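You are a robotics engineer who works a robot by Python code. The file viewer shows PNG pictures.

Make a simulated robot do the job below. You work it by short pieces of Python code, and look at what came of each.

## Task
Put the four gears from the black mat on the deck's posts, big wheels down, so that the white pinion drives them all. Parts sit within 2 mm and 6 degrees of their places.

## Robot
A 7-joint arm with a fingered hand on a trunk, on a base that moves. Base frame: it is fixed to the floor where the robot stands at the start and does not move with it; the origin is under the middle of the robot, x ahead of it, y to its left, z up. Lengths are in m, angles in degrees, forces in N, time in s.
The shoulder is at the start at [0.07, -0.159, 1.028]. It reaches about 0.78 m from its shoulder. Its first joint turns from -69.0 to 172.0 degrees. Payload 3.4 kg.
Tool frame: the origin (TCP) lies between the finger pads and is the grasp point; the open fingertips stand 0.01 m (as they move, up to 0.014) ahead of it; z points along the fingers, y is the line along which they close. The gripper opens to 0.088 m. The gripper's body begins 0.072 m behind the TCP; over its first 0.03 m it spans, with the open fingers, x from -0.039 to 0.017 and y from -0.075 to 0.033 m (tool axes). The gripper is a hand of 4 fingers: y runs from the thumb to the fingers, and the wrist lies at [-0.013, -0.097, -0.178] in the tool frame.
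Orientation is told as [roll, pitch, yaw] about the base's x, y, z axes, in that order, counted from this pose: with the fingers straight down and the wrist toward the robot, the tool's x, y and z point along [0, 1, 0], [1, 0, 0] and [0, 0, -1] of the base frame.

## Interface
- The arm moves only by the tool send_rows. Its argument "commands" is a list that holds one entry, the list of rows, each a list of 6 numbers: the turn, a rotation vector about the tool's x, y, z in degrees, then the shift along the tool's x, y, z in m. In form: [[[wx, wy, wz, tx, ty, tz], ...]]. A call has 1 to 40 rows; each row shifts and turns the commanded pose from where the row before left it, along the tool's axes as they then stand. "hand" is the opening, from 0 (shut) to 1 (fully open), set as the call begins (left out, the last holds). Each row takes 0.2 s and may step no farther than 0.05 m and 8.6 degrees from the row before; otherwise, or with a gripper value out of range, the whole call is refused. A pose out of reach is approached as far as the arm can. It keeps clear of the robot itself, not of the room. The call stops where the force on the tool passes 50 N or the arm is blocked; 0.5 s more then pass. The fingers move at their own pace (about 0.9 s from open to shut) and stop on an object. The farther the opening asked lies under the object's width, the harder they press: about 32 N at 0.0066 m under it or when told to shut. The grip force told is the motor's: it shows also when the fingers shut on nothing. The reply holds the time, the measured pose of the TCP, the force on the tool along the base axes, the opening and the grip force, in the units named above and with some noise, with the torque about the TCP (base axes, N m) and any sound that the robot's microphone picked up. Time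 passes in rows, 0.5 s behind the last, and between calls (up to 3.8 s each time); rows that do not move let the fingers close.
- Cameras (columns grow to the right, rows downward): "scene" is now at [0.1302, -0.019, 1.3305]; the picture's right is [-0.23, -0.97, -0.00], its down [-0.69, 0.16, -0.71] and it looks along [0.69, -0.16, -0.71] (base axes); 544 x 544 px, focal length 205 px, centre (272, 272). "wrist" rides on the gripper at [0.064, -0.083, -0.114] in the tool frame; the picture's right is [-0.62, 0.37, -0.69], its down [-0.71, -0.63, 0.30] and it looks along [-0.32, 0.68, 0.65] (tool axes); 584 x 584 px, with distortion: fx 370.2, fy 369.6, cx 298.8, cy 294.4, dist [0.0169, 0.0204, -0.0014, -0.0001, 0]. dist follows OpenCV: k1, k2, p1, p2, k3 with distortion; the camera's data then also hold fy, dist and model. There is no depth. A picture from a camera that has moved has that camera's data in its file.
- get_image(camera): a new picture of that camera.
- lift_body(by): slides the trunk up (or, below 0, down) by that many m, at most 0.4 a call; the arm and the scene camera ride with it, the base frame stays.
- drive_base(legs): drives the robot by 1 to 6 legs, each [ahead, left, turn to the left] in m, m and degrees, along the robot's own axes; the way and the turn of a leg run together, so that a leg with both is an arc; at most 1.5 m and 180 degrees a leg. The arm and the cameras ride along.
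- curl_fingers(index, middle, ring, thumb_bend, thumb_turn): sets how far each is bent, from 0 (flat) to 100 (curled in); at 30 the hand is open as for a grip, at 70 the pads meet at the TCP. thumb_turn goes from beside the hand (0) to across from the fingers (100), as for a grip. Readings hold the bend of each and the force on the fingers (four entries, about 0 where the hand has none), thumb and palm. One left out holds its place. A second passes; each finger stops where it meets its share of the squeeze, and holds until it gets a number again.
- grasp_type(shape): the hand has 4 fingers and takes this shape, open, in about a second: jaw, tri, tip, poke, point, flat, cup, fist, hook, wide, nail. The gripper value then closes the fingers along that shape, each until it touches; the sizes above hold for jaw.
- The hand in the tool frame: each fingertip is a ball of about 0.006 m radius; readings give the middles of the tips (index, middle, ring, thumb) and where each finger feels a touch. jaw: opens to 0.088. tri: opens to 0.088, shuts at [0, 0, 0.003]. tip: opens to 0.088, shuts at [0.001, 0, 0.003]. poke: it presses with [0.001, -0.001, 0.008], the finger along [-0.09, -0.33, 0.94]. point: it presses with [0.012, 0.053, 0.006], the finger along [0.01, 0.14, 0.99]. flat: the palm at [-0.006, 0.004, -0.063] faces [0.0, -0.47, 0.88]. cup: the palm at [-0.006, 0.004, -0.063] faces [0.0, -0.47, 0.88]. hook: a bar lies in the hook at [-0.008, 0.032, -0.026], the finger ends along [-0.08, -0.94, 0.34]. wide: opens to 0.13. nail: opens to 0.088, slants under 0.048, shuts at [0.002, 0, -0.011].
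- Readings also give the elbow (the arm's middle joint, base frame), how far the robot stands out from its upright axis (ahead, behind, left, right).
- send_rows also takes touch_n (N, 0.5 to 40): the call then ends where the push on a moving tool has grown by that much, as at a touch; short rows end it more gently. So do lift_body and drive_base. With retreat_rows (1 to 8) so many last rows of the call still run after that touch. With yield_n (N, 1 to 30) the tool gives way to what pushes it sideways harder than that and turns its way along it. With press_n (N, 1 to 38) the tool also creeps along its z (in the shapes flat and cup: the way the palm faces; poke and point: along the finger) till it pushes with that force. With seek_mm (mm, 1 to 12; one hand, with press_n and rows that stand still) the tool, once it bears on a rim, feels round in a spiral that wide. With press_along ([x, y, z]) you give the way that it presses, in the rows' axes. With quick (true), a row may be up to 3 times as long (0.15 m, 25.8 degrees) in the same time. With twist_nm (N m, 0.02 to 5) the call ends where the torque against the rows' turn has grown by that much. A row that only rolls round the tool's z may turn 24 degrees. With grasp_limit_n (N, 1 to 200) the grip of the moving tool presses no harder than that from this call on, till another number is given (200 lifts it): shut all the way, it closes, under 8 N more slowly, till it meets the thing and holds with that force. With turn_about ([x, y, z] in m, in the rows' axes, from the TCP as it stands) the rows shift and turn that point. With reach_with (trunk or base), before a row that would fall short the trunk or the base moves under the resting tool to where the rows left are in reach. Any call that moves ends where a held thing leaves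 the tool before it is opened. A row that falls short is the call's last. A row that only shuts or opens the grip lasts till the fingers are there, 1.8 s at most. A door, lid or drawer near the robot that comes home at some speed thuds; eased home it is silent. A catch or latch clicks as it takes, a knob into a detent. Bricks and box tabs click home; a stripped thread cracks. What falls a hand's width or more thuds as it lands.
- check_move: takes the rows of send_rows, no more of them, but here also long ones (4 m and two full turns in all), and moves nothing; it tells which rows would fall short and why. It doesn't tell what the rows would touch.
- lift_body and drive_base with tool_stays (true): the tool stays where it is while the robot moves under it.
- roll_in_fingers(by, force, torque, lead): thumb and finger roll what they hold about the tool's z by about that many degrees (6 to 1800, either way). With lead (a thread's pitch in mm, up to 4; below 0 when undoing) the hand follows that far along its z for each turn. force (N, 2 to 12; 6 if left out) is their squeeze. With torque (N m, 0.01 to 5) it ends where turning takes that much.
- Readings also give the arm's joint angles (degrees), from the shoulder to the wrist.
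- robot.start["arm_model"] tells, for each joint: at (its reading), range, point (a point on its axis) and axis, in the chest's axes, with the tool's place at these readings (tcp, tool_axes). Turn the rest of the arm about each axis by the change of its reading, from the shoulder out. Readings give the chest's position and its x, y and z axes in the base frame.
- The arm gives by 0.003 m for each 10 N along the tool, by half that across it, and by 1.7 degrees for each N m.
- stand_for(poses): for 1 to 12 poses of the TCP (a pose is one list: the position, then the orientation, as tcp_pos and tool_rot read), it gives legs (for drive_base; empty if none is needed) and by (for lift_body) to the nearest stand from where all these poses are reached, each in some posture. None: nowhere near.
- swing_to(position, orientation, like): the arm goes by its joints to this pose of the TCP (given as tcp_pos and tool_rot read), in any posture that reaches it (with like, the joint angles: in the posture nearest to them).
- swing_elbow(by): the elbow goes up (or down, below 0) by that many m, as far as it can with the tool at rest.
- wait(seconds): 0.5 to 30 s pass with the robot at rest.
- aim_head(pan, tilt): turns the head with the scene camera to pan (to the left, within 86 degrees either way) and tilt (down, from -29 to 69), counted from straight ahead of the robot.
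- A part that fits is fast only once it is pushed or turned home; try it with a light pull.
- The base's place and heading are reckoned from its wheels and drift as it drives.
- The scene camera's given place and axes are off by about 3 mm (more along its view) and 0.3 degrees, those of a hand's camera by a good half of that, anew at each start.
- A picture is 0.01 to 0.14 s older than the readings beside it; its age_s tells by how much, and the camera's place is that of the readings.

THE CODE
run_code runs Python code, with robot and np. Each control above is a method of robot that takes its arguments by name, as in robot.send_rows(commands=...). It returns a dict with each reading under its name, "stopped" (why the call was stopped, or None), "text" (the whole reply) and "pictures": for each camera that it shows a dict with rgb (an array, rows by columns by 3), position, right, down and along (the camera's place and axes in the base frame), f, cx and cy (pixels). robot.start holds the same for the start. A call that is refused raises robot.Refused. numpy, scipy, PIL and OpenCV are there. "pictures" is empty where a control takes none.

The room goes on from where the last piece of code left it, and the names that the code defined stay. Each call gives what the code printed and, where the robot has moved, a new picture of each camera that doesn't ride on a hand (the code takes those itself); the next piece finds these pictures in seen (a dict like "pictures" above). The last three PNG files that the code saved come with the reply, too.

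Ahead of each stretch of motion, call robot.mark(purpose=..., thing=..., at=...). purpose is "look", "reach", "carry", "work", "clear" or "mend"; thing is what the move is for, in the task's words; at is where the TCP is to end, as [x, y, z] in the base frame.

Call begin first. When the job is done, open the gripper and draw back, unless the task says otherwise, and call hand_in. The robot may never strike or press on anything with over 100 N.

Request:
begin()

```text
The code runs in /workdir/runs/start0.
t: 0.0
tcp_pos: [0.5395, 0.1023, 0.9736]
tool_rot: [0.0, 0.0, 0.0]
wrist_force: [-0.4, -1.2, -0.4]
ft_torque: [0.02, 0.02, -0.04]
opening: 0.0878
finger_force: 0.1
shape: jaw
bend: [30.0, 30.0, 30.0, 30.0, 97.0]
finger forces: [0.1, 0.0, 0.0, 0.1, 0.0, 0.0]
fingertips: [[0.0048, 0.0496, 0.0026], [-0.0092, 0.0495, 0.003], [-0.0227, 0.0498, 0.0005], [-0.0003, -0.0502, 0.0011]]
joint angles: [138.8, -0.4, 51.2, 83.6, 109.6, 54.0, -106.5]
elbow: [0.2679, -0.1341, 1.226]
trunk travel left (down, up): [-0.65, 0.19]
robot x, y, heading: [0.0011, -0.0018, -0.0]
stands out: [0.604, 0.225, 0.226, 0.227]
chest position: [0.0004, -0.0001, 1.0273]
chest axes: [[1.0, 0.0, -0.0007], [0.0, 1.0, 0.0004], [0.0007, -0.0004, 1.0]]
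head pan, tilt: [-13.1, 44.9]
at 0 s; pictures: scene
```

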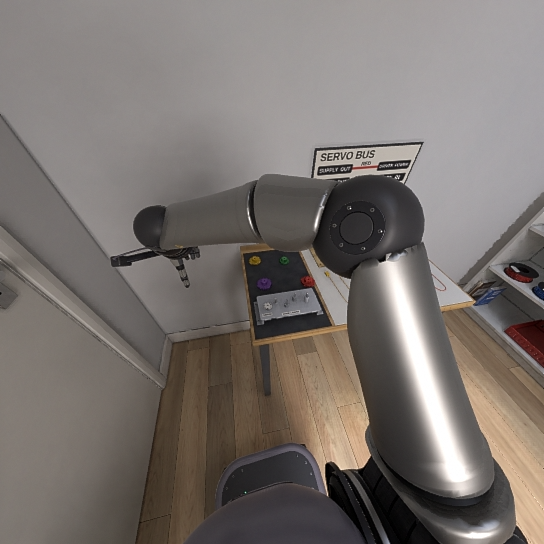

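```python
import numpy as np, cv2
from PIL import Image
print(robot.start.keys())
for k,v in robot.start.items():
    if k not in('pictures','text'): print(k,v)
p=robot.start['pictures']['scene']
print({k:v for k,v in p.items() if k!='rgb'})
im=Image.fromarray(p['rgb']).crop((230,230,350,350)).resize((1080,1080),Image.BICUBIC); im.save('s0.png')
r=robot.get_image(camera='wrist')
print(r.keys())
w=r['pictures']['wrist']
print({k:v for k,v in w.items() if k!='rgb'})
Image.fromarray(w['rgb']).save('w0.png')
```

```text
dict_keys(['stopped', 'text', 't', 'tcp_pos', 'tool_rot', 'wrist_force', 'ft_torque', 'opening', 'finger_force', 'shape', 'bend', 'finger forces', 'fingertips', 'joint angles', 'elbow', 'trunk travel left (down, up)', 'robot x, y, heading', 'stands out', 'chest position', 'chest axes', 'head pan, tilt', 'pictures', 'arm_model'])
stopped None
t 0.0
tcp_pos [0.5395, 0.1023, 0.9736]
tool_rot [0.0, 0.0, 0.0]
wrist_force [-0.4, -1.2, -0.4]
ft_torque [0.02, 0.02, -0.04]
opening 0.0878
finger_force 0.1
shape jaw
bend [30.0, 30.0, 30.0, 30.0, 97.0]
finger forces [0.1, 0.0, 0.0, 0.1, 0.0, 0.0]
fingertips [[0.0048, 0.0496, 0.0026], [-0.0092, 0.0495, 0.003], [-0.0227, 0.0498, 0.0005], [-0.0003, -0.0502, 0.0011]]
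joint angles [138.8, -0.4, 51.2, 83.6, 109.6, 54.0, -106.5]
elbow [0.2679, -0.1341, 1.226]
trunk travel left (down, up) [-0.65, 0.19]
robot x, y, heading [0.0011, -0.0018, -0.0]
stands out [0.604, 0.225, 0.226, 0.227]
chest position [0.0004, -0.0001, 1.0273]
chest axes [[1.0, 0.0, -0.0007], [0.0, 1.0, 0.0004], [0.0007, -0.0004, 1.0]]
head pan, tilt [-13.1, 44.9]
arm_model {'at': [138.77, -0.44, 51.21, 83.6, 109.58, 53.99, -106.53], 'range': [[-66.0, 170.0], [-23.0, 147.0], [-147.0, 147.0], [2.0, 144.0], [-164.0, 164.0], [-115.0, 115.0], [-172.0, 172.0]], 'point': [[0.0693, -0.0917, 0.0004], [0.0693, -0.1584, 0.0004], [0.1245, -0.1577, 0.0635], [0.2668, -0.1339, 0.199], [0.3344, -0.0636, 0.1907], [0.4413, 0.0905, 0.1249], [0.4744, 0.0904, 0.081]], 'axis': [[0.0, -1.0, 0.0004], [0.7526, -0.0003, -0.6585], [0.6585, 0.0079, 0.7525], [-0.5897, 0.6266, 0.5094], [0.538, 0.7753, -0.3309], [-0.7651, 0.2844, -0.5777], [0.6025, -0.0003, -0.7981]], 'slides': [False, False, False, False, False, False, False], 'tcp': [0.5383, 0.103, -0.0528], 'tool_axes': [[0.0, 1.0, -0.0003], [1.0, 0.0, 0.0009], [0.0009, -0.0003, -1.0]]}
{'position': array([ 0.1302, -0.019 ,  1.3305]), 'right': array([-2.271e-01, -9.739e-01, -2.000e-04]), 'down': array([-0.6881,  0.1606, -0.7076]), 'along': array([ 0.6892, -0.1606, -0.7066]), 'f': 204.6, 'cx': 272.0, 'cy': 272.0, 'age_s': 0.037}
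dict_keys(['stopped', 'text', 'taken', 'pictures'])
{'position': array([0.4555, 0.1681, 1.0866]), 'right': array([ 0.3676, -0.6198,  0.6933]), 'down': array([-0.6305, -0.7141, -0.304 ]), 'along': array([ 0.6836, -0.3254, -0.6533]), 'f': 370.2, 'cx': 298.8, 'cy': 294.4, 'fy': 369.6, 'dist': array([ 0.0169,  0.0204, -0.0014, -0.0001,  0.    ]), 'model': 'radial', 'age_s': 0.046}
at 0 s; pictures: s0.png, w0.png
```

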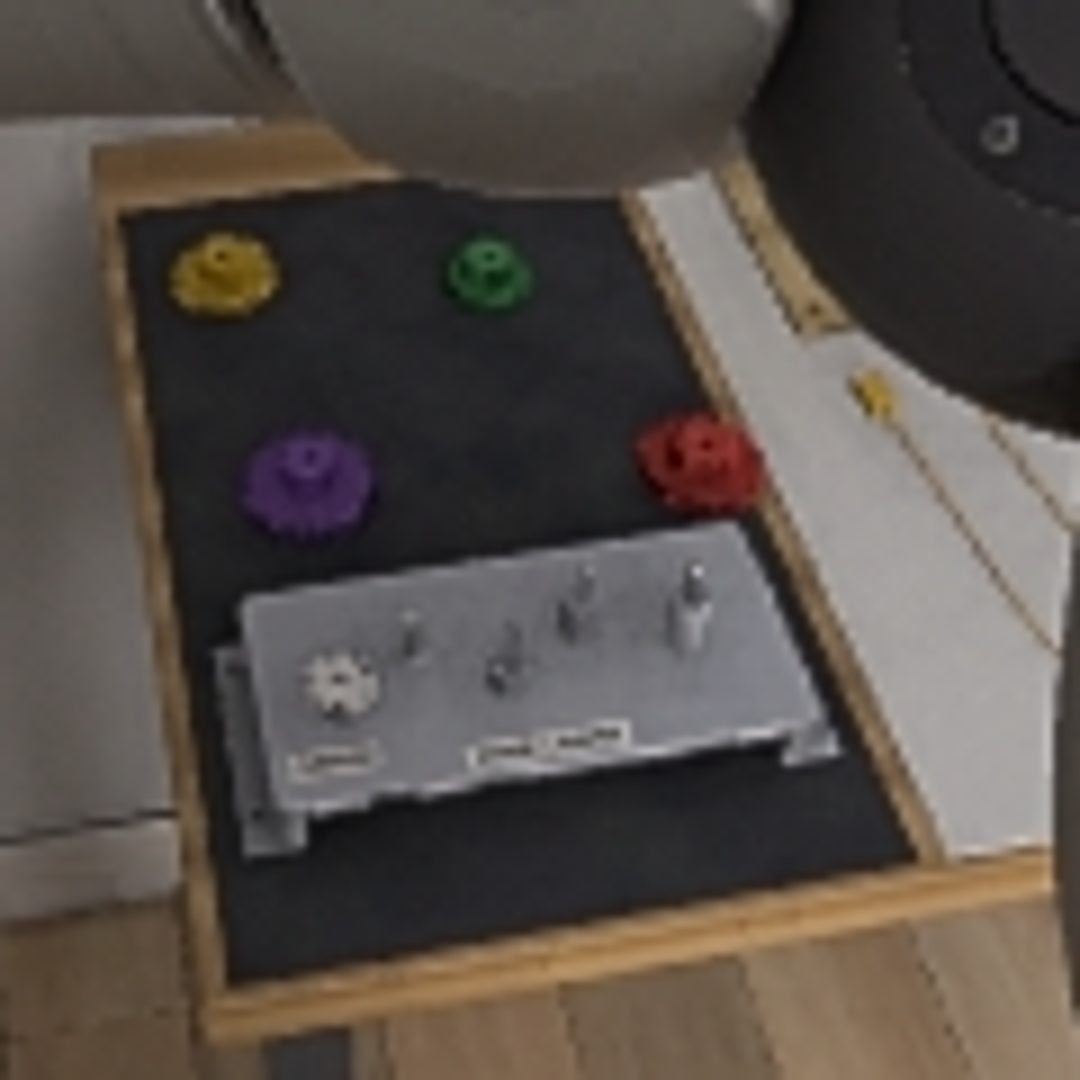

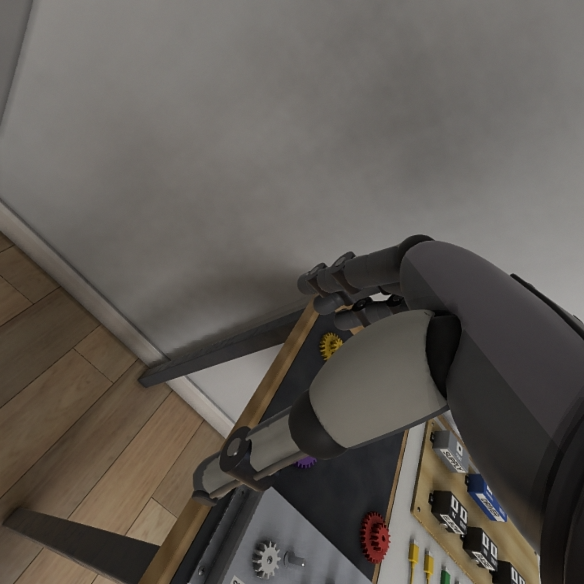

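```python
def ray(c,u,v):
    if 'dist' in c:
        K=np.array([[c['f'],0,c['cx']],[0,c['fy'],c['cy']],[0,0,1]])
        x,y=cv2.undistortPoints(np.array([[[u,v]]],float),K,np.array(c['dist'],float))[0,0]
    else:
        x,y=(u-c['cx'])/c['f'],(v-c['cy'])/c['f']
    d=np.array(c['along'])+x*np.array(c['right'])+y*np.array(c['down'])
    return np.array(c['position'],float),d/np.linalg.norm(d)
def onz(c,u,v,z):
    o,d=ray(c,u,v); return o+d*(z-o[2])/d[2]
def proj(c,P):
    P=np.atleast_2d(P)-np.array(c['position'])
    X=np.stack([P@np.array(c['right']),P@np.array(c['down']),P@np.array(c['along'])],1)
    x=X[:,0]/X[:,2];y=X[:,1]/X[:,2]
    if 'dist' in c:
        k1,k2,p1,p2,k3=c['dist'];r2=x*x+y*y
        f=1+k1*r2+k2*r2**2+k3*r2**3
        x,y=x*f+2*p1*x*y+p2*(r2+2*x*x),y*f+p1*(r2+2*y*y)+2*p2*x*y
    return np.stack([c['cx']+c['f']*x,c['cy']+c.get('fy',c['f'])*y],1)
def tri(obs):
    A=np.zeros((3,3));b=np.zeros(3);R=[]
    for c,u,v in obs:
        o,d=ray(c,u,v);M=np.eye(3)-np.outer(d,d);A+=M;b+=M@o;R.append((o,M))
    P=np.linalg.solve(A,b)
    return P,[float(np.linalg.norm(M@(P-o))) for o,M in R]
def crop(c,box,s,name,grid=True):
    from PIL import ImageDraw
    im=Image.fromarray(c['rgb'] if isinstance(c,dict) else c).crop(box).resize(((box[2]-box[0])*s,(box[3]-box[1])*s),Image.BICUBIC)
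    if grid:
        d=ImageDraw.Draw(im)
        st=10 if s>=5 else 20
        for x in range((box[0]//st+1)*st,box[2],st):
            X=(x-box[0]+.5)*s; d.line([X,0,X,8],fill=(255,255,0)); d.text((X-8,10),str(x),fill=(255,255,0))
        for y in range((box[1]//st+1)*st,box[3],st):
            Y=(y-box[1]+.5)*s; d.line([0,Y,8,Y],fill=(255,255,0)); d.text((10,Y-5),str(y),fill=(255,255,0))
    im.save(name)
S0=p;W0=w
crop(W0,(200,430,420,584),5,'w0c.png')
def s2(x,y): return 230+x/9-.5,230+y/9-.5
print('pinion',tri([(S0,*s2(340,682)),(W0,266,559)]))
print('red',tri([(S0,*s2(705,445)),(W0,381,537)]))
print('yellow',tri([(S0,*s2(222,272)),(W0,333,346)]))
```

```text
pinion (array([ 0.52510966, -0.09476113,  0.77272208]), [0.0004838642973578605, 0.0004838642973577371])
red (array([ 0.62616284, -0.27706085,  0.7510844 ]), [0.0004103699319446962, 0.00041036993194446783])
yellow (array([ 0.79837261, -0.09508867,  0.74075041]), [0.0012753421537312118, 0.0012753421537314044])
at 0 s; pictures: w0c.png
```

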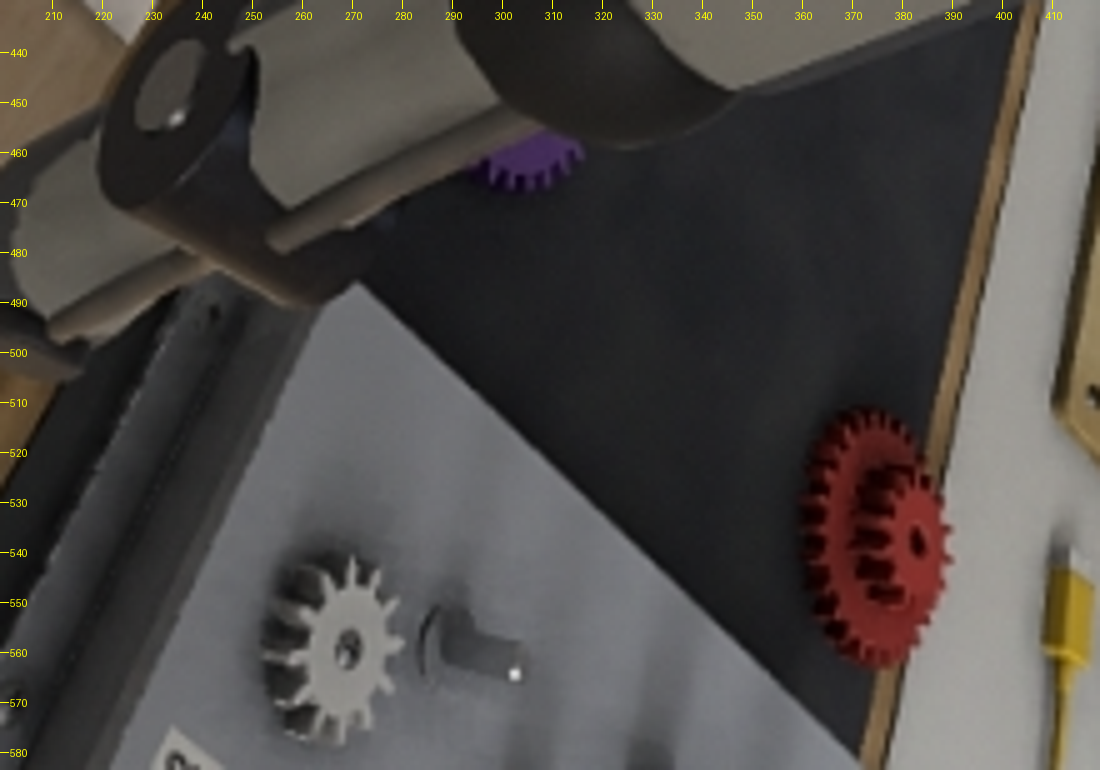

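```python
zt=0.735
for n,(x,y) in dict(FL=(205,1020),FR=(1050,860),BL=(92,150),matFL=(230,985),matFR=(915,858),matBL=(120,213),matBR=(620,197)).items(): print(n,onz(S0,*s2(x,y),zt).round(3))
for n,(x,y) in dict(yel=(224,275),grn=(489,275),pur=(308,485),red=(700,465)).items(): print(n,onz(S0,*s2(x,y),zt+.005).round(3))
for n,(x,y) in dict(p1=(408,650),p2=(503,682),p3=(571,627),p4=(688,640),dFL=(283,808),dFR=(815,715),dBL=(242,600),dBR=(733,520)).items(): print(n,onz(S0,*s2(x,y),.763).round(3))
for n,uv in dict(wall=(200,338),wall2=(172,342),lwall=(140,520),leg=(267,394)).items(): print(n,onz(S0,*uv,0).round(3))
poses=[[0.80,-0.095,0.75,0,0,0],[0.78,-0.22,0.75,0,0,0],[0.65,-0.1,0.75,0,0,0],[0.626,-0.277,0.75,0,0,0],[0.54,-0.12,0.78,0,0,0],[0.54,-0.23,0.78,0,0,0],[0.54,-0.12,0.86,0,0,0],[0.80,-0.095,0.85,0,0,0]]
print(robot.stand_for(poses=poses))
```

```text
FL [ 0.426 -0.026  0.735]
FR [ 0.417 -0.335  0.735]
BL [ 0.914 -0.045  0.735]
matFL [ 0.437 -0.036  0.735]
matFR [ 0.429 -0.287  0.735]
matBL [ 0.859 -0.053  0.735]
matBR [ 0.814 -0.302  0.735]
yel [ 0.795 -0.095  0.74 ]
grn [ 0.766 -0.22   0.74 ]
pur [ 0.653 -0.108  0.74 ]
red [ 0.625 -0.276  0.74 ]
p1 [ 0.541 -0.125  0.763]
p2 [ 0.519 -0.156  0.763]
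p3 [ 0.538 -0.188  0.763]
p4 [ 0.521 -0.23   0.763]
dFL [ 0.484 -0.065  0.763]
dFR [ 0.478 -0.264  0.763]
dBL [ 0.579 -0.067  0.763]
dBR [ 0.574 -0.269  0.763]
wall [0.909 0.314 0.   ]
wall2 [0.922 0.5   0.   ]
lwall [0.132 0.544 0.   ]
leg [ 0.466 -0.067  0.   ]
{'stopped': None, 'text': 'legs: [[0.225, 0.225, 0.0]]\nby: 0.0', 'legs': [[0.225, 0.225, 0.0]], 'by': 0.0, 'pictures': {}}
at 0 s; pictures: scene
```

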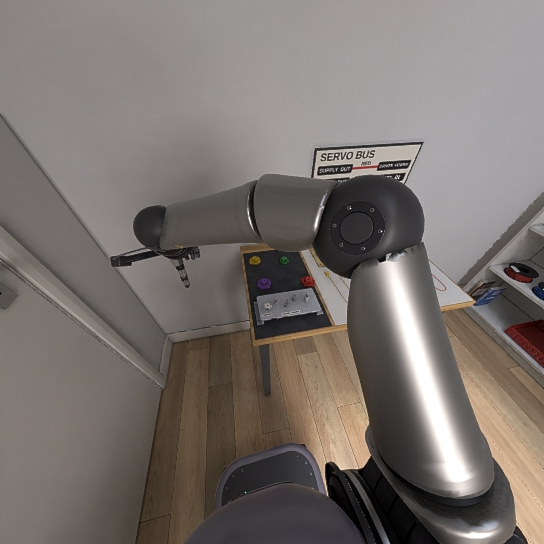

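```python
from scipy.spatial.transform import Rotation as Rot
from scipy.optimize import least_squares
AM=robot.start['arm_model']
q0=np.array(AM['at']);PT=np.array(AM['point']);AX=np.array(AM['axis']);AX/=np.linalg.norm(AX,axis=1)[:,None]
RNG=np.array(AM['range'])
R0=np.array([[0,1,0],[1,0,0],[0,0,-1.]]).T
def Rtool(rpy): return Rot.from_euler('xyz',rpy,degrees=True).as_matrix()@R0
def rpy_of(R): return Rot.from_matrix(R@R0.T).as_euler('xyz',degrees=True)
def fk(q):
    R=np.eye(3);t=np.zeros(3);pts=[]
    for i in range(7):
        pts.append(R@PT[i]+t)
        Ri=Rot.from_rotvec(AX[i]*np.radians(q[i]-q0[i])).as_matrix()
        t=R@(PT[i]-Ri@PT[i])+t;R=R@Ri
    return R@np.array(AM['tcp'])+t,R@np.array(AM['tool_axes']).T,np.array(pts)
def ik(p,R,qi,w=1e-3):
    def f(q):
        P,Rr,_=fk(q)
        return np.r_[(P-p)*10,Rot.from_matrix(Rr@R.T).as_rotvec(),w*np.radians(q-qi)]
    s=least_squares(f,np.clip(qi,RNG[:,0]+3.1,RNG[:,1]-3.1),bounds=(RNG[:,0]+3,RNG[:,1]-3))
    e=f(s.x);return s.x,np.linalg.norm(e[:3])*100,np.degrees(np.linalg.norm(e[3:6]))
targets={'yel':[0.795,-0.095,0.755],'grn':[0.766,-0.22,0.755],'pur':[.653,-.108,.755],'red':[.625,-.276,.755],'p1':[.541,-.125,.79],'p4':[.521,-.23,.80]}
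for ch in ([0.18,0.0,1.027],[0.18,0,0.93],[0.19,0.1,0.95],[0.19,0.0,0.87]):
  for yaw in (0,30):
    print('chest',ch,'yaw',yaw)
    for n,t in targets.items():
        q,ep,er=ik(np.array(t)-ch,Rtool([0,0,yaw]),q0)
        print('  ',n,q.round(0),round(ep,1),round(er,1),(fk(q)[2][3]+ch).round(2))
```

```text
chest [0.18, 0.0, 1.027] yaw 0
   yel [114.  19.  32.  85.  74.  28. -98.] 0.0 0.0 [ 0.51 -0.24  1.11]
   grn [ 119.   40.   28.   93.   68.   24. -109.] 0.0 0.0 [ 0.46 -0.33  1.11]
   pur [119.  40.  37. 123.  43.  49. -76.] 0.0 0.0 [ 0.46 -0.33  1.12]
   red [ 149.   70.    3.  123.   46.   34. -109.] 0.0 0.0 [ 0.32 -0.42  1.1 ]
   p1 [  28.   54.  144.  141.   42.  101. -122.] 10.4 10.6 [ 0.35 -0.37  0.88]
   p4 [ 167.  136.   22.  141.   53.   97. -157.] 10.3 11.2 [ 0.23 -0.36  0.83]
chest [0.18, 0.0, 1.027] yaw 30
   yel [ 105.   32.   47.   79.  101.   23. -165.] 0.0 0.0 [ 0.5  -0.29  1.07]
   grn [ 106.   53.   49.   89.   90.   25. -169.] 2.0 5.4 [ 0.43 -0.37  1.06]
   pur [ 119.   49.   36.  119.   52.   27. -117.] 0.0 0.0 [ 0.43 -0.36  1.1 ]
   red [ 145.   41.  -13.  114.   69.  -12. -137.] 0.0 0.0 [ 0.39 -0.35  1.18]
   p1 [  25.   75.  144.  141.   61.   63. -150.] 5.1 5.3 [ 0.31 -0.42  0.96]
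   p4 [  28.  113.  130.  141.   82.   26. -169.] 1.2 1.3 [ 0.22 -0.42  1.11]
chest [0.18, 0, 0.93] yaw 0
   yel [ 127.   21.   33.   88.   93.   33. -114.] 0.0 0.0 [ 0.48 -0.24  1.07]
   grn [ 134.   40.   25.   96.   91.   30. -129.] 0.0 0.0 [ 0.43 -0.33  1.07]
   pur [142.  38.  32. 126.  66.  44. -87.] 0.0 0.0 [ 0.41 -0.32  1.1 ]
   red [ 133.   91.   47.  127.   66.   62. -138.] 0.0 0.0 [ 0.28 -0.44  0.93]
   p1 [ 167.   36.   21.  141.   95.   42. -103.] 9.1 10.5 [ 0.33 -0.32  1.15]
   p4 [ 167.  106.   34.  141.   80.   92. -139.] 8.9 10.3 [ 0.26 -0.43  0.87]
chest [0.18, 0, 0.93] yaw 30
   yel [ 114.   35.   52.   82.  107.   35. -169.] 0.0 0.0 [ 0.48 -0.3   1.02]
   grn [ 111.   59.   62.   93.   90.   42. -169.] 2.8 7.1 [ 0.41 -0.38  0.98]
   pur [ 144.   43.   26.  122.   84.   24. -135.] 0.0 0.0 [ 0.4  -0.34  1.09]
   red [ 167.   88.   13.  121.   82.   55. -169.] 4.6 8.3 [ 0.28 -0.44  0.94]
   p1 [ 167.   63.   18.  141.   95.   42. -148.] 5.1 6.0 [ 0.31 -0.4   1.05]
   p4 [ 139.  107.   60.  141.   90.   77. -169.] 2.5 3.7 [ 0.22 -0.43  0.88]
chest [0.19, 0.1, 0.95] yaw 0
   yel [ 128.   34.   27.   91.   91.   28. -124.] 0.0 0.0 [ 0.46 -0.2   1.08]
   grn [ 132.   55.   26.   90.   96.   31. -151.] 0.0 0.0 [ 0.4  -0.28  1.04]
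   pur [ 151.   55.   14.  128.   61.   39. -103.] 0.0 0.0 [ 0.36 -0.28  1.08]
   red [ 123.  102.   58.  115.   74.   58. -162.] 0.0 0.0 [ 0.24 -0.34  0.92]
   p1 [ 167.  107.   26.  141.   73.   87. -139.] 8.7 10.0 [ 0.27 -0.33  0.88]
   p4 [ 118.  122.   77.  140.   77.   74. -160.] 0.0 0.0 [ 0.15 -0.31  0.89]
chest [0.19, 0.1, 0.95] yaw 30
   yel [ 105.   53.   65.   88.   90.   40. -169.] 2.3 5.8 [ 0.44 -0.27  0.99]
   grn [ 130.   61.   31.   94.   90.   27. -169.] 5.9 15.9 [ 0.39 -0.3   1.03]
   pur [ 150.   67.   18.  120.   92.   31. -166.] 0.0 0.0 [ 0.34 -0.31  1.04]
   red [   7.  122.  144.  120.   84.    9. -169.] 6.5 17.6 [ 0.27 -0.3   1.09]
   p1 [  72.  104.  111.  141.   90.   54. -169.] 2.2 2.6 [ 0.22 -0.34  0.97]
   p4 [  39.  131.  129.  141.   90.   30. -169.] 9.3 17.6 [ 0.17 -0.28  1.09]
chest [0.19, 0.0, 0.87] yaw 0
   yel [ 133.   24.   37.   90.  100.   40. -122.] 0.0 0.0 [ 0.47 -0.26  1.03]
   grn [ 141.   44.   29.   97.   98.   39. -136.] 0.0 0.0 [ 0.41 -0.34  1.02]
   pur [156.  34.  28. 127.  84.  41. -98.] 0.0 0.0 [ 0.38 -0.31  1.08]
   red [ 139.   91.   54.  127.   75.   72. -141.] 0.0 0.0 [ 0.28 -0.44  0.87]
   p1 [ 167.   55.   38.  141.   99.   65. -109.] 6.9 8.0 [ 0.32 -0.38  1.04]
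   p4 [ 167.   99.   47.  141.   91.   95. -135.] 6.2 7.1 [ 0.27 -0.44  0.84]
chest [0.19, 0.0, 0.87] yaw 30
   yel [ 119.   38.   57.   84.  108.   43. -169.] 0.0 0.0 [ 0.47 -0.31  0.97]
   grn [ 110.   62.   74.   95.   90.   54. -169.] 3.1 7.7 [ 0.41 -0.39  0.92]
   pur [ 149.   51.   35.  123.   96.   37. -147.] 0.0 0.0 [ 0.38 -0.37  1.02]
   red [  48.   93.  144.  123.   89.   63. -169.] 4.1 9.0 [ 0.28 -0.44  0.89]
   p1 [ 167.   73.   35.  141.  102.   60. -148.] 3.4 4.0 [ 0.3  -0.42  0.96]
   p4 [ 159.  108.   56.  140.   98.   88. -169.] 0.0 0.0 [ 0.25 -0.43  0.81]
at 0 s; pictures: none, as the robot has not moved
```

```python
res=[]
for cx in (0.06,0.09,0.12):
 for cy in (-0.08,0,0.08):
  for cz in (1.027,0.94):
   for yaw in (-20,0,20):
    ch=np.array([cx,cy,cz]);m=[];qs=[]
    for n,t in targets.items():
        q,ep,er=ik(np.array(t)-ch,Rtool([0,0,yaw]),q0)
        m.append(min((q-RNG[:,0]).min(),(RNG[:,1]-q).min())-ep*5);qs.append(q)
    res.append((min(m),cx,cy,cz,yaw,np.array(qs)))
res.sort(key=lambda r:-r[0])
for r_ in res[:14]: print(np.round(r_[:5],2))
for r_ in res[:2]: print(r_[:5]);print(r_[5].round(0))
for r_ in res:
    if r_[1:5]==(0.09,0,1.027,0): print(r_[0]);print(r_[5].round(0))
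```

```text
[ 14.66   0.06   0.08   0.94 -20.  ]
[11.37  0.09  0.    1.03  0.  ]
[10.94  0.09  0.    0.94  0.  ]
[  9.84   0.09   0.     1.03 -20.  ]
[  9.35   0.09   0.08   0.94 -20.  ]
[  9.15   0.09  -0.08   1.03 -20.  ]
[  8.71   0.09  -0.08   0.94 -20.  ]
[ 8.45  0.09 -0.08  1.03  0.  ]
[ 8.01  0.09 -0.08  0.94  0.  ]
[  5.86   0.06   0.     0.94 -20.  ]
[  5.65   0.09   0.08   1.03 -20.  ]
[4.74 0.12 0.   1.03 0.  ]
[  4.7    0.06   0.08   1.03 -20.  ]
[ 4.68  0.12 -0.08  1.03 20.  ]
(np.float64(14.657370756448648), 0.06, 0.08, 0.94, -20)
[[  98.    9.   46.   26.  109.   50. -140.]
 [ 105.   28.   44.   42.  109.   43. -146.]
 [ 133.   26.   24.   95.   85.   38.  -94.]
 [ 141.   48.   12.   92.   89.   31. -121.]
 [ 155.   38.   15.  124.   76.   44.  -85.]
 [ 143.   85.   43.  122.   65.   72. -120.]]
(np.float64(11.369230464052471), 0.09, 0, 1.027, 0)
[[  97.   11.   44.   46.  104.   33. -140.]
 [ 102.   30.   41.   60.  103.   27. -148.]
 [ 116.   30.   36.  101.   58.   36.  -88.]
 [ 126.   55.   23.  103.   61.   26. -114.]
 [ 129.   46.   33.  130.   48.   50.  -80.]
 [ 156.   62.    3.  133.   50.   38. -100.]]
11.369230464052471
[[  97.   11.   44.   46.  104.   33. -140.]
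 [ 102.   30.   41.   60.  103.   27. -148.]
 [ 116.   30.   36.  101.   58.   36.  -88.]
 [ 126.   55.   23.  103.   61.   26. -114.]
 [ 129.   46.   33.  130.   48.   50.  -80.]
 [ 156.   62.    3.  133.   50.   38. -100.]]
at 0 s; pictures: none, as the robot has not moved
```

```python
CAMP=np.array([0.064,-0.083,-0.114])
Rw=Rtool(robot.start['tool_rot'])
CAMP=Rw.T@(W0['position']-np.array(robot.start['tcp_pos']))
CAMR=Rw.T@np.stack([W0['right'],W0['down'],W0['along']],1)
print(CAMP,CAMR)
def wcam(p,rpy):
    R=Rtool(rpy);c={k:W0[k] for k in('f','fy','cx','cy','dist')}
    A=R@CAMR;c.update(position=np.array(p)+R@CAMP,right=A[:,0],down=A[:,1],along=A[:,2]);return c
poly=np.array([(192,490),(195,465),(232,430),(290,408),(320,360),(345,340),(333,322),(313,305),(298,278),(345,252),(425,235),(520,275),(584,320),(584,584),(540,584),(490,490),(445,412),(340,452),(300,460),(260,492),(238,484),(212,505)],np.int32)
mask=np.ones((584,584),np.uint8);cv2.fillPoly(mask,[poly],0);mask[0]=mask[-1]=0;mask[:,0]=mask[:,-1]=0
DT=cv2.distanceTransform(mask,cv2.DIST_L2,3)
pts={'pin':([.525,-.095,.772],.016),'p1':([.541,-.125,.772],.012),'p2':([.519,-.156,.772],.012),'p3':([.538,-.188,.775],.015),'p4':([.521,-.23,.78],.018),'yel':([0.795,-0.095,0.745],.028),'grn':([0.766,-0.22,0.745],.022),'pur':([.653,-.108,.745],.028),'red':([.625,-.276,.745],.028)}
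def vis(p,rpy):
    c=wcam(p,rpy);o={}
    for n,(P,r_) in pts.items():
        d=(np.array(P)-c['position'])@c['along']
        if d<0.03: o[n]=0;continue
        u,v=proj(c,np.array(P))[0]
        if not(0<=u<583 and 0<=v<583): o[n]=0;continue
        o[n]=370/d/1000 if DT[int(v),int(u)]>r_*370/d else 0
    return o
res=[]
for x in np.arange(.40,.62,.02):
 for y in np.arange(-.2,.11,.025):
  for z in (.84,.87,.9,.93):
   for yaw in (-40,-30,-20,-10,0,10):
    o=vis([x,y,z],[0,0,yaw]);d=[o[k] for k in('pin','p1','p2','p3','p4')]
    if min(d)>0: res.append((sum(o.values()),x,y,z,yaw,o))
res.sort(key=lambda r:-r[0])
for r_ in res[:10]: print(np.round(r_[:5],2),{k:round(v,1) for k,v in r_[5].items()})
print()
for r_ in [r for r in res if r[1]>.49][:15]: print(np.round(r_[:5],2),{k:round(v,1) for k,v in r_[5].items()})
```

```text
[ 0.0658 -0.084  -0.113 ] [[-0.6198 -0.7141 -0.3254]
 [ 0.3676 -0.6305  0.6836]
 [-0.6933  0.304   0.6533]]
[ 12.29   0.52  -0.15   0.9  -40.  ] {'pin': np.float64(1.9), 'p1': np.float64(1.6), 'p2': np.float64(1.5), 'p3': np.float64(1.4), 'p4': np.float64(1.3), 'yel': np.float64(1.2), 'grn': np.float64(1.0), 'pur': np.float64(1.4), 'red': np.float64(1.0)}
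[ 12.25   0.48  -0.2    0.84 -10.  ] {'pin': np.float64(2.1), 'p1': np.float64(1.8), 'p2': np.float64(1.8), 'p3': np.float64(1.6), 'p4': np.float64(1.6), 'yel': np.float64(1.0), 'grn': np.float64(0.9), 'pur': np.float64(1.3), 'red': 0}
[ 11.75   0.5   -0.18   0.87 -20.  ] {'pin': np.float64(2.0), 'p1': np.float64(1.7), 'p2': np.float64(1.7), 'p3': np.float64(1.5), 'p4': np.float64(1.5), 'yel': np.float64(1.1), 'grn': np.float64(0.9), 'pur': np.float64(1.3), 'red': 0}
[11.66  0.48 -0.2   0.84  0.  ] {'pin': np.float64(1.9), 'p1': np.float64(1.7), 'p2': np.float64(1.8), 'p3': np.float64(1.6), 'p4': np.float64(1.6), 'yel': np.float64(0.9), 'grn': np.float64(0.9), 'pur': np.float64(1.2), 'red': 0}
[ 11.63   0.48  -0.18   0.84 -30.  ] {'pin': np.float64(2.2), 'p1': np.float64(1.9), 'p2': np.float64(1.8), 'p3': np.float64(1.6), 'p4': np.float64(1.5), 'yel': 0, 'grn': np.float64(1.0), 'pur': np.float64(1.5), 'red': 0}
[ 11.62   0.46  -0.2    0.84 -10.  ] {'pin': np.float64(1.9), 'p1': np.float64(1.7), 'p2': np.float64(1.7), 'p3': np.float64(1.6), 'p4': np.float64(1.5), 'yel': np.float64(1.0), 'grn': np.float64(0.9), 'pur': np.float64(1.3), 'red': 0}
[ 11.59   0.5   -0.15   0.9  -30.  ] {'pin': np.float64(1.7), 'p1': np.float64(1.6), 'p2': np.float64(1.5), 'p3': np.float64(1.3), 'p4': np.float64(1.3), 'yel': np.float64(1.1), 'grn': np.float64(0.9), 'pur': np.float64(1.3), 'red': np.float64(1.0)}
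[11.56  0.5  -0.2   0.9   0.  ] {'pin': np.float64(1.7), 'p1': np.float64(1.5), 'p2': np.float64(1.6), 'p3': np.float64(1.4), 'p4': np.float64(1.5), 'yel': np.float64(0.9), 'grn': np.float64(0.8), 'pur': np.float64(1.1), 'red': np.float64(1.0)}
[ 11.44   0.48  -0.2    0.9  -10.  ] {'pin': np.float64(1.7), 'p1': np.float64(1.5), 'p2': np.float64(1.5), 'p3': np.float64(1.4), 'p4': np.float64(1.4), 'yel': np.float64(0.9), 'grn': np.float64(0.8), 'pur': np.float64(1.2), 'red': np.float64(1.0)}
[ 11.43   0.52  -0.15   0.93 -40.  ] {'pin': np.float64(1.7), 'p1': np.float64(1.5), 'p2': np.float64(1.4), 'p3': np.float64(1.3), 'p4': np.float64(1.2), 'yel': np.float64(1.1), 'grn': np.float64(0.9), 'pur': np.float64(1.3), 'red': np.float64(0.9)}

[ 12.29   0.52  -0.15   0.9  -40.  ] {'pin': np.float64(1.9), 'p1': np.float64(1.6), 'p2': np.float64(1.5), 'p3': np.float64(1.4), 'p4': np.float64(1.3), 'yel': np.float64(1.2), 'grn': np.float64(1.0), 'pur': np.float64(1.4), 'red': np.float64(1.0)}
[ 11.75   0.5   -0.18   0.87 -20.  ] {'pin': np.float64(2.0), 'p1': np.float64(1.7), 'p2': np.float64(1.7), 'p3': np.float64(1.5), 'p4': np.float64(1.5), 'yel': np.float64(1.1), 'grn': np.float64(0.9), 'pur': np.float64(1.3), 'red': 0}
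[ 11.59   0.5   -0.15   0.9  -30.  ] {'pin': np.float64(1.7), 'p1': np.float64(1.6), 'p2': np.float64(1.5), 'p3': np.float64(1.3), 'p4': np.float64(1.3), 'yel': np.float64(1.1), 'grn': np.float64(0.9), 'pur': np.float64(1.3), 'red': np.float64(1.0)}
[11.56  0.5  -0.2   0.9   0.  ] {'pin': np.float64(1.7), 'p1': np.float64(1.5), 'p2': np.float64(1.6), 'p3': np.float64(1.4), 'p4': np.float64(1.5), 'yel': np.float64(0.9), 'grn': np.float64(0.8), 'pur': np.float64(1.1), 'red': np.float64(1.0)}
[ 11.43   0.52  -0.15   0.93 -40.  ] {'pin': np.float64(1.7), 'p1': np.float64(1.5), 'p2': np.float64(1.4), 'p3': np.float64(1.3), 'p4': np.float64(1.2), 'yel': np.float64(1.1), 'grn': np.float64(0.9), 'pur': np.float64(1.3), 'red': np.float64(0.9)}
[11.38  0.5  -0.2   0.87  0.  ] {'pin': np.float64(1.9), 'p1': np.float64(1.7), 'p2': np.float64(1.7), 'p3': np.float64(1.6), 'p4': np.float64(1.6), 'yel': np.float64(0.9), 'grn': np.float64(0.9), 'pur': np.float64(1.2), 'red': 0}
[ 11.18   0.5   -0.15   0.93 -40.  ] {'pin': np.float64(1.6), 'p1': np.float64(1.5), 'p2': np.float64(1.4), 'p3': np.float64(1.3), 'p4': np.float64(1.2), 'yel': np.float64(1.1), 'grn': np.float64(0.9), 'pur': np.float64(1.3), 'red': np.float64(0.9)}
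[ 11.1    0.6   -0.05   0.84 -40.  ] {'pin': np.float64(1.8), 'p1': np.float64(1.6), 'p2': np.float64(1.5), 'p3': np.float64(1.4), 'p4': np.float64(1.3), 'yel': np.float64(1.2), 'grn': np.float64(1.0), 'pur': np.float64(1.4), 'red': 0}
[ 10.83   0.5   -0.15   0.93 -30.  ] {'pin': np.float64(1.6), 'p1': np.float64(1.4), 'p2': np.float64(1.4), 'p3': np.float64(1.3), 'p4': np.float64(1.2), 'yel': np.float64(1.0), 'grn': np.float64(0.9), 'pur': np.float64(1.2), 'red': np.float64(0.9)}
[ 10.8    0.5   -0.15   0.9  -40.  ] {'pin': np.float64(1.8), 'p1': np.float64(1.6), 'p2': np.float64(1.5), 'p3': np.float64(1.4), 'p4': np.float64(1.3), 'yel': 0, 'grn': np.float64(1.0), 'pur': np.float64(1.4), 'red': np.float64(1.0)}
[10.78  0.5  -0.2   0.93  0.  ] {'pin': np.float64(1.5), 'p1': np.float64(1.4), 'p2': np.float64(1.5), 'p3': np.float64(1.3), 'p4': np.float64(1.3), 'yel': np.float64(0.8), 'grn': np.float64(0.8), 'pur': np.float64(1.1), 'red': np.float64(1.0)}
[ 10.77   0.52  -0.13   0.93 -40.  ] {'pin': np.float64(1.6), 'p1': np.float64(1.4), 'p2': np.float64(1.3), 'p3': np.float64(1.2), 'p4': np.float64(1.1), 'yel': np.float64(1.1), 'grn': np.float64(0.9), 'pur': np.float64(1.2), 'red': np.float64(0.9)}
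[ 10.73   0.5   -0.18   0.93 -10.  ] {'pin': np.float64(1.6), 'p1': np.float64(1.4), 'p2': np.float64(1.4), 'p3': np.float64(1.3), 'p4': np.float64(1.3), 'yel': np.float64(0.9), 'grn': np.float64(0.8), 'pur': np.float64(1.1), 'red': np.float64(0.9)}
[ 10.64   0.5   -0.15   0.87 -40.  ] {'pin': np.float64(2.0), 'p1': np.float64(1.7), 'p2': np.float64(1.6), 'p3': np.float64(1.5), 'p4': np.float64(1.4), 'yel': 0, 'grn': np.float64(1.0), 'pur': np.float64(1.5), 'red': 0}
[ 10.55   0.5   -0.13   0.93 -40.  ] {'pin': np.float64(1.5), 'p1': np.float64(1.4), 'p2': np.float64(1.3), 'p3': np.float64(1.2), 'p4': np.float64(1.1), 'yel': np.float64(1.1), 'grn': np.float64(0.9), 'pur': np.float64(1.2), 'red': np.float64(0.9)}
at 0 s; pictures: none, as the robot has not moved
```

```python
LAST=robot.start
def show(r,keys=('t','tcp_pos','tool_rot','wrist_force','ft_torque','opening','finger_force','stopped')):
    print({k:r.get(k) for k in keys})
def upd(r):
    global LAST
    if 'tcp_pos' in r: LAST=r
    return r
def rows_from(poses,p=None,R=None):
    p=np.array(LAST['tcp_pos']) if p is None else p;R=Rtool(LAST['tool_rot']) if R is None else R;rows=[]
    for pn,Rn in poses:
        rows.append([*np.degrees(Rot.from_matrix(R.T@Rn).as_rotvec()),*(R.T@(pn-p))]);p,R=pn,Rn
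    return [[float(x) for x in r] for r in rows]
def path(wps,rpy=None,step=0.035,astep=6.5,blend=0.025,nmin=2):
    # smooth path through waypoints (corners rounded), eased at both ends
    p0=np.array(LAST['tcp_pos']);Ra=Rtool(LAST['tool_rot']);Rb=Ra if rpy is None else Rtool(rpy)
    W=[p0]+[np.array(w,float) for w in wps];D=[W[0]]
    for i in range(1,len(W)-1):
        a,b,c=W[i-1],W[i],W[i+1];la,lc=np.linalg.norm(a-b),np.linalg.norm(c-b)
        A=b+(a-b)/la*min(blend,la*.5);C=b+(c-b)/lc*min(blend,lc*.5)
        for t in np.linspace(0,1,12): D.append((1-t)**2*A+2*t*(1-t)*b+t*t*C)
    D.append(W[-1]);D=np.array(D);s=np.r_[0,np.cumsum(np.linalg.norm(np.diff(D,axis=0),axis=1)+1e-9)]
    rv=Rot.from_matrix(Ra.T@Rb).as_rotvec()
    n=int(max(nmin,np.ceil(1.3*s[-1]/step),np.ceil(1.3*np.degrees(np.linalg.norm(rv))/astep)))
    t=np.arange(1,n+1)/n;u=0.45*t+0.55*(3*t*t-2*t**3)
    return [(np.array([np.interp(x*s[-1],s,D[:,k]) for k in range(3)]),Ra@Rot.from_rotvec(rv*x).as_matrix()) for x in u]
def go(wps,rpy=None,step=0.035,astep=6.5,blend=0.025,nmin=2,check=False,**kw):
    rows=rows_from(path(wps,rpy,step,astep,blend,nmin))
    if check: return print(robot.check_move(commands=[rows])['text'])
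    r=upd(robot.send_rows(commands=[rows],**kw));show(r);return r
def snap(cam='wrist',n=4):
    cs=[robot.get_image(camera=cam)['pictures'][cam] for i in range(n)]
    c=dict(cs[-1]);c['rgb']=np.mean([x['rgb'].astype(float) for x in cs],0).round().astype(np.uint8)
    for k in('position','right','down','along'): c[k]=np.mean([x[k] for x in cs],0)
    c['tcp']=np.array(LAST['tcp_pos']);c['rot']=np.array(LAST['tool_rot'])
    return c
go([[0.50,-0.15,0.90]],[0,0,-30],check=True)
robot.mark(purpose='look',thing='the deck posts and the gears',at=[0.50,-0.15,0.90])
r=upd(robot.grasp_type(shape='tri'));print(r['text'])
r=go([[0.50,-0.15,0.90]],[0,0,-30]);print(r['text'])
W1=snap();Image.fromarray(W1['rgb']).resize((1168,1168),Image.BICUBIC).save('w1.png')
```

```text
every row is in reach
fingertips at the last pose, as now bent (base frame): [[0.545, -0.17, 0.899], [0.538, -0.182, 0.898], [0.531, -0.195, 0.901], [0.456, -0.125, 0.9]]
t: 0.9
tcp_pos: [0.5392, 0.1021, 0.9741]
tool_rot: [0.0, 0.1, 0.0]
wrist_force: [0.3, 0.1, 0.8]
ft_torque: [0.0, -0.01, 0.01]
opening: 0.0867
finger_force: 0.2
shape: tri
bend: [31.0, 30.0, 93.0, 30.0, 97.0]
finger forces: [0.0, 0.1, 0.0, 0.0, 0.1, 0.0]
fingertips: [[0.0067, 0.0487, 0.0011], [-0.007, 0.0499, 0.0029], [-0.0211, -0.0057, -0.0442], [-0.0003, -0.0502, 0.0011]]
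joint angles: [138.8, -0.4, 51.3, 83.7, 109.6, 54.0, -106.6]
elbow: [0.2695, -0.134, 1.2253]
trunk travel left (down, up): [-0.65, 0.19]
robot x, y, heading: [0.0011, -0.0018, -0.0]
stands out: [0.603, 0.225, 0.226, 0.227]
chest position: [0.0004, -0.0001, 1.0273]
chest axes: [[1.0, 0.0, -0.0007], [0.0, 1.0, 0.0004], [0.0007, -0.0004, 1.0]]
head pan, tilt: [-13.1, 44.9]
{'t': 3.5, 'tcp_pos': [0.5007, -0.1507, 0.8991], 'tool_rot': [0.0, 0.0, -29.9], 'wrist_force': [1.0, -0.4, -0.6], 'ft_torque': [0.0, 0.0, -0.01], 'opening': 0.0867, 'finger_force': 0.0, 'stopped': None}
t: 3.5
tcp_pos: [0.5007, -0.1507, 0.8991]
tool_rot: [0.0, 0.0, -29.9]
wrist_force: [1.0, -0.4, -0.6]
ft_torque: [0.0, 0.0, -0.01]
opening: 0.0867
finger_force: 0.0
shape: tri
bend: [31.0, 30.0, 95.0, 30.0, 97.0]
finger forces: [0.0, 0.0, 0.0, 0.0, 0.0, 0.0]
fingertips: [[0.0067, 0.0487, 0.0011], [-0.007, 0.0499, 0.0029], [-0.0204, -0.0057, -0.0464], [-0.0003, -0.0502, 0.0011]]
joint angles: [152.6, 20.5, 22.2, 117.3, 91.6, 46.6, -75.7]
elbow: [0.2158, -0.2465, 1.251]
joints allow a turn about the tool's z of: [310.0, -60.0]
trunk travel left (down, up): [-0.65, 0.19]
robot x, y, heading: [0.0011, -0.0018, -0.0]
stands out: [0.556, 0.225, 0.226, 0.315]
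chest position: [0.0007, -0.0014, 1.0275]
chest axes: [[1.0, 0.0, -0.0005], [0.0, 1.0, 0.0009], [0.0005, -0.0009, 1.0]]
head pan, tilt: [-13.1, 44.9]
at 4 s; pictures: scene, w1.png
```

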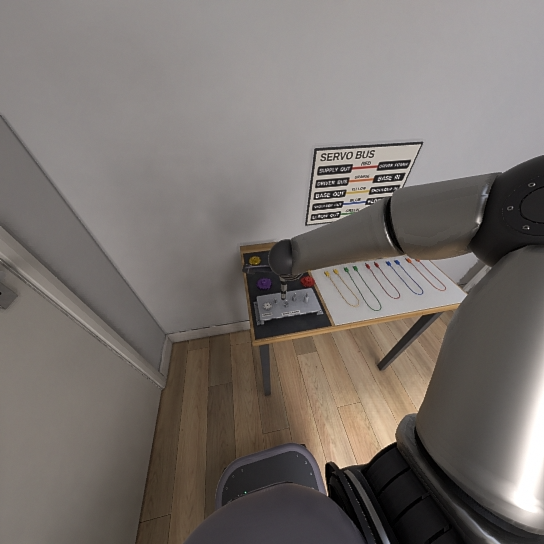

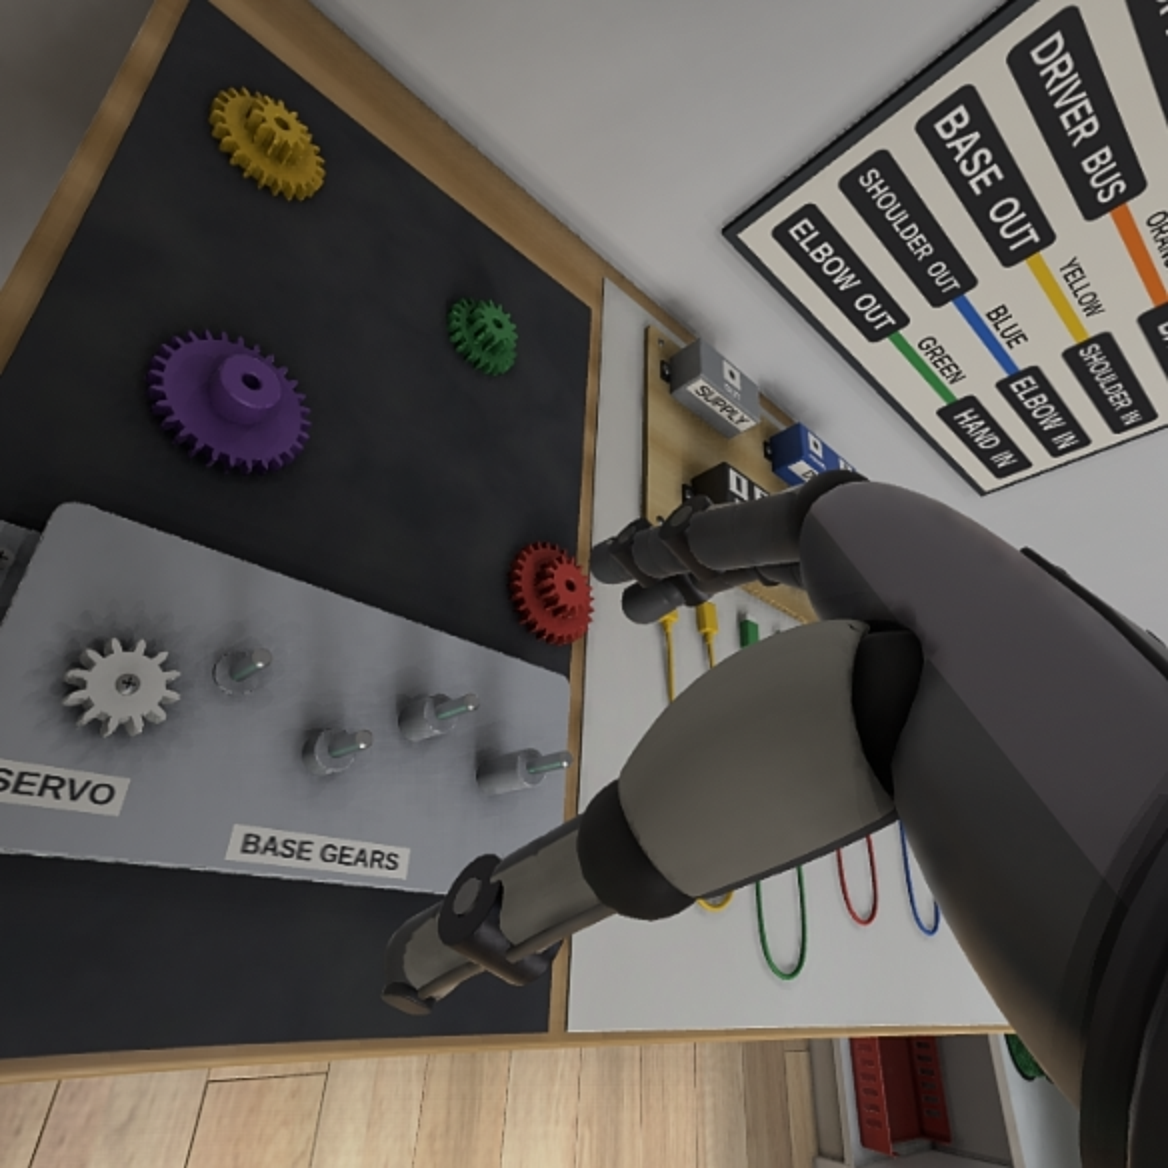

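```python
W1=snap(n=10)
crop(W1,(20,300,300,410),5,'a.png')
def tile(items,name,cols=2):
    ims=[]
    for c,box,s in items:
        crop(c,box,s,'/tmp/t.png');ims.append(Image.open('/tmp/t.png').copy())
    w=max(i.width for i in ims);h=max(i.height for i in ims);rows=(len(ims)+cols-1)//cols
    T=Image.new('RGB',(w*cols,h*rows))
    for k,i in enumerate(ims): T.paste(i,((k%cols)*w,(k//cols)*h))
    T.save(name)
W1b=dict(W1);W1b['rgb']=(255*(W1['rgb']/255.)**0.65).astype(np.uint8)
tile([(W1b,(95,32,173,110),8),(W1b,(210,138,272,200),10),(W1b,(68,155,162,249),7),(W1b,(245,266,307,328),10)],'b.png')
```

```text
at 4 s; pictures: a.png, t.png, b.png
```

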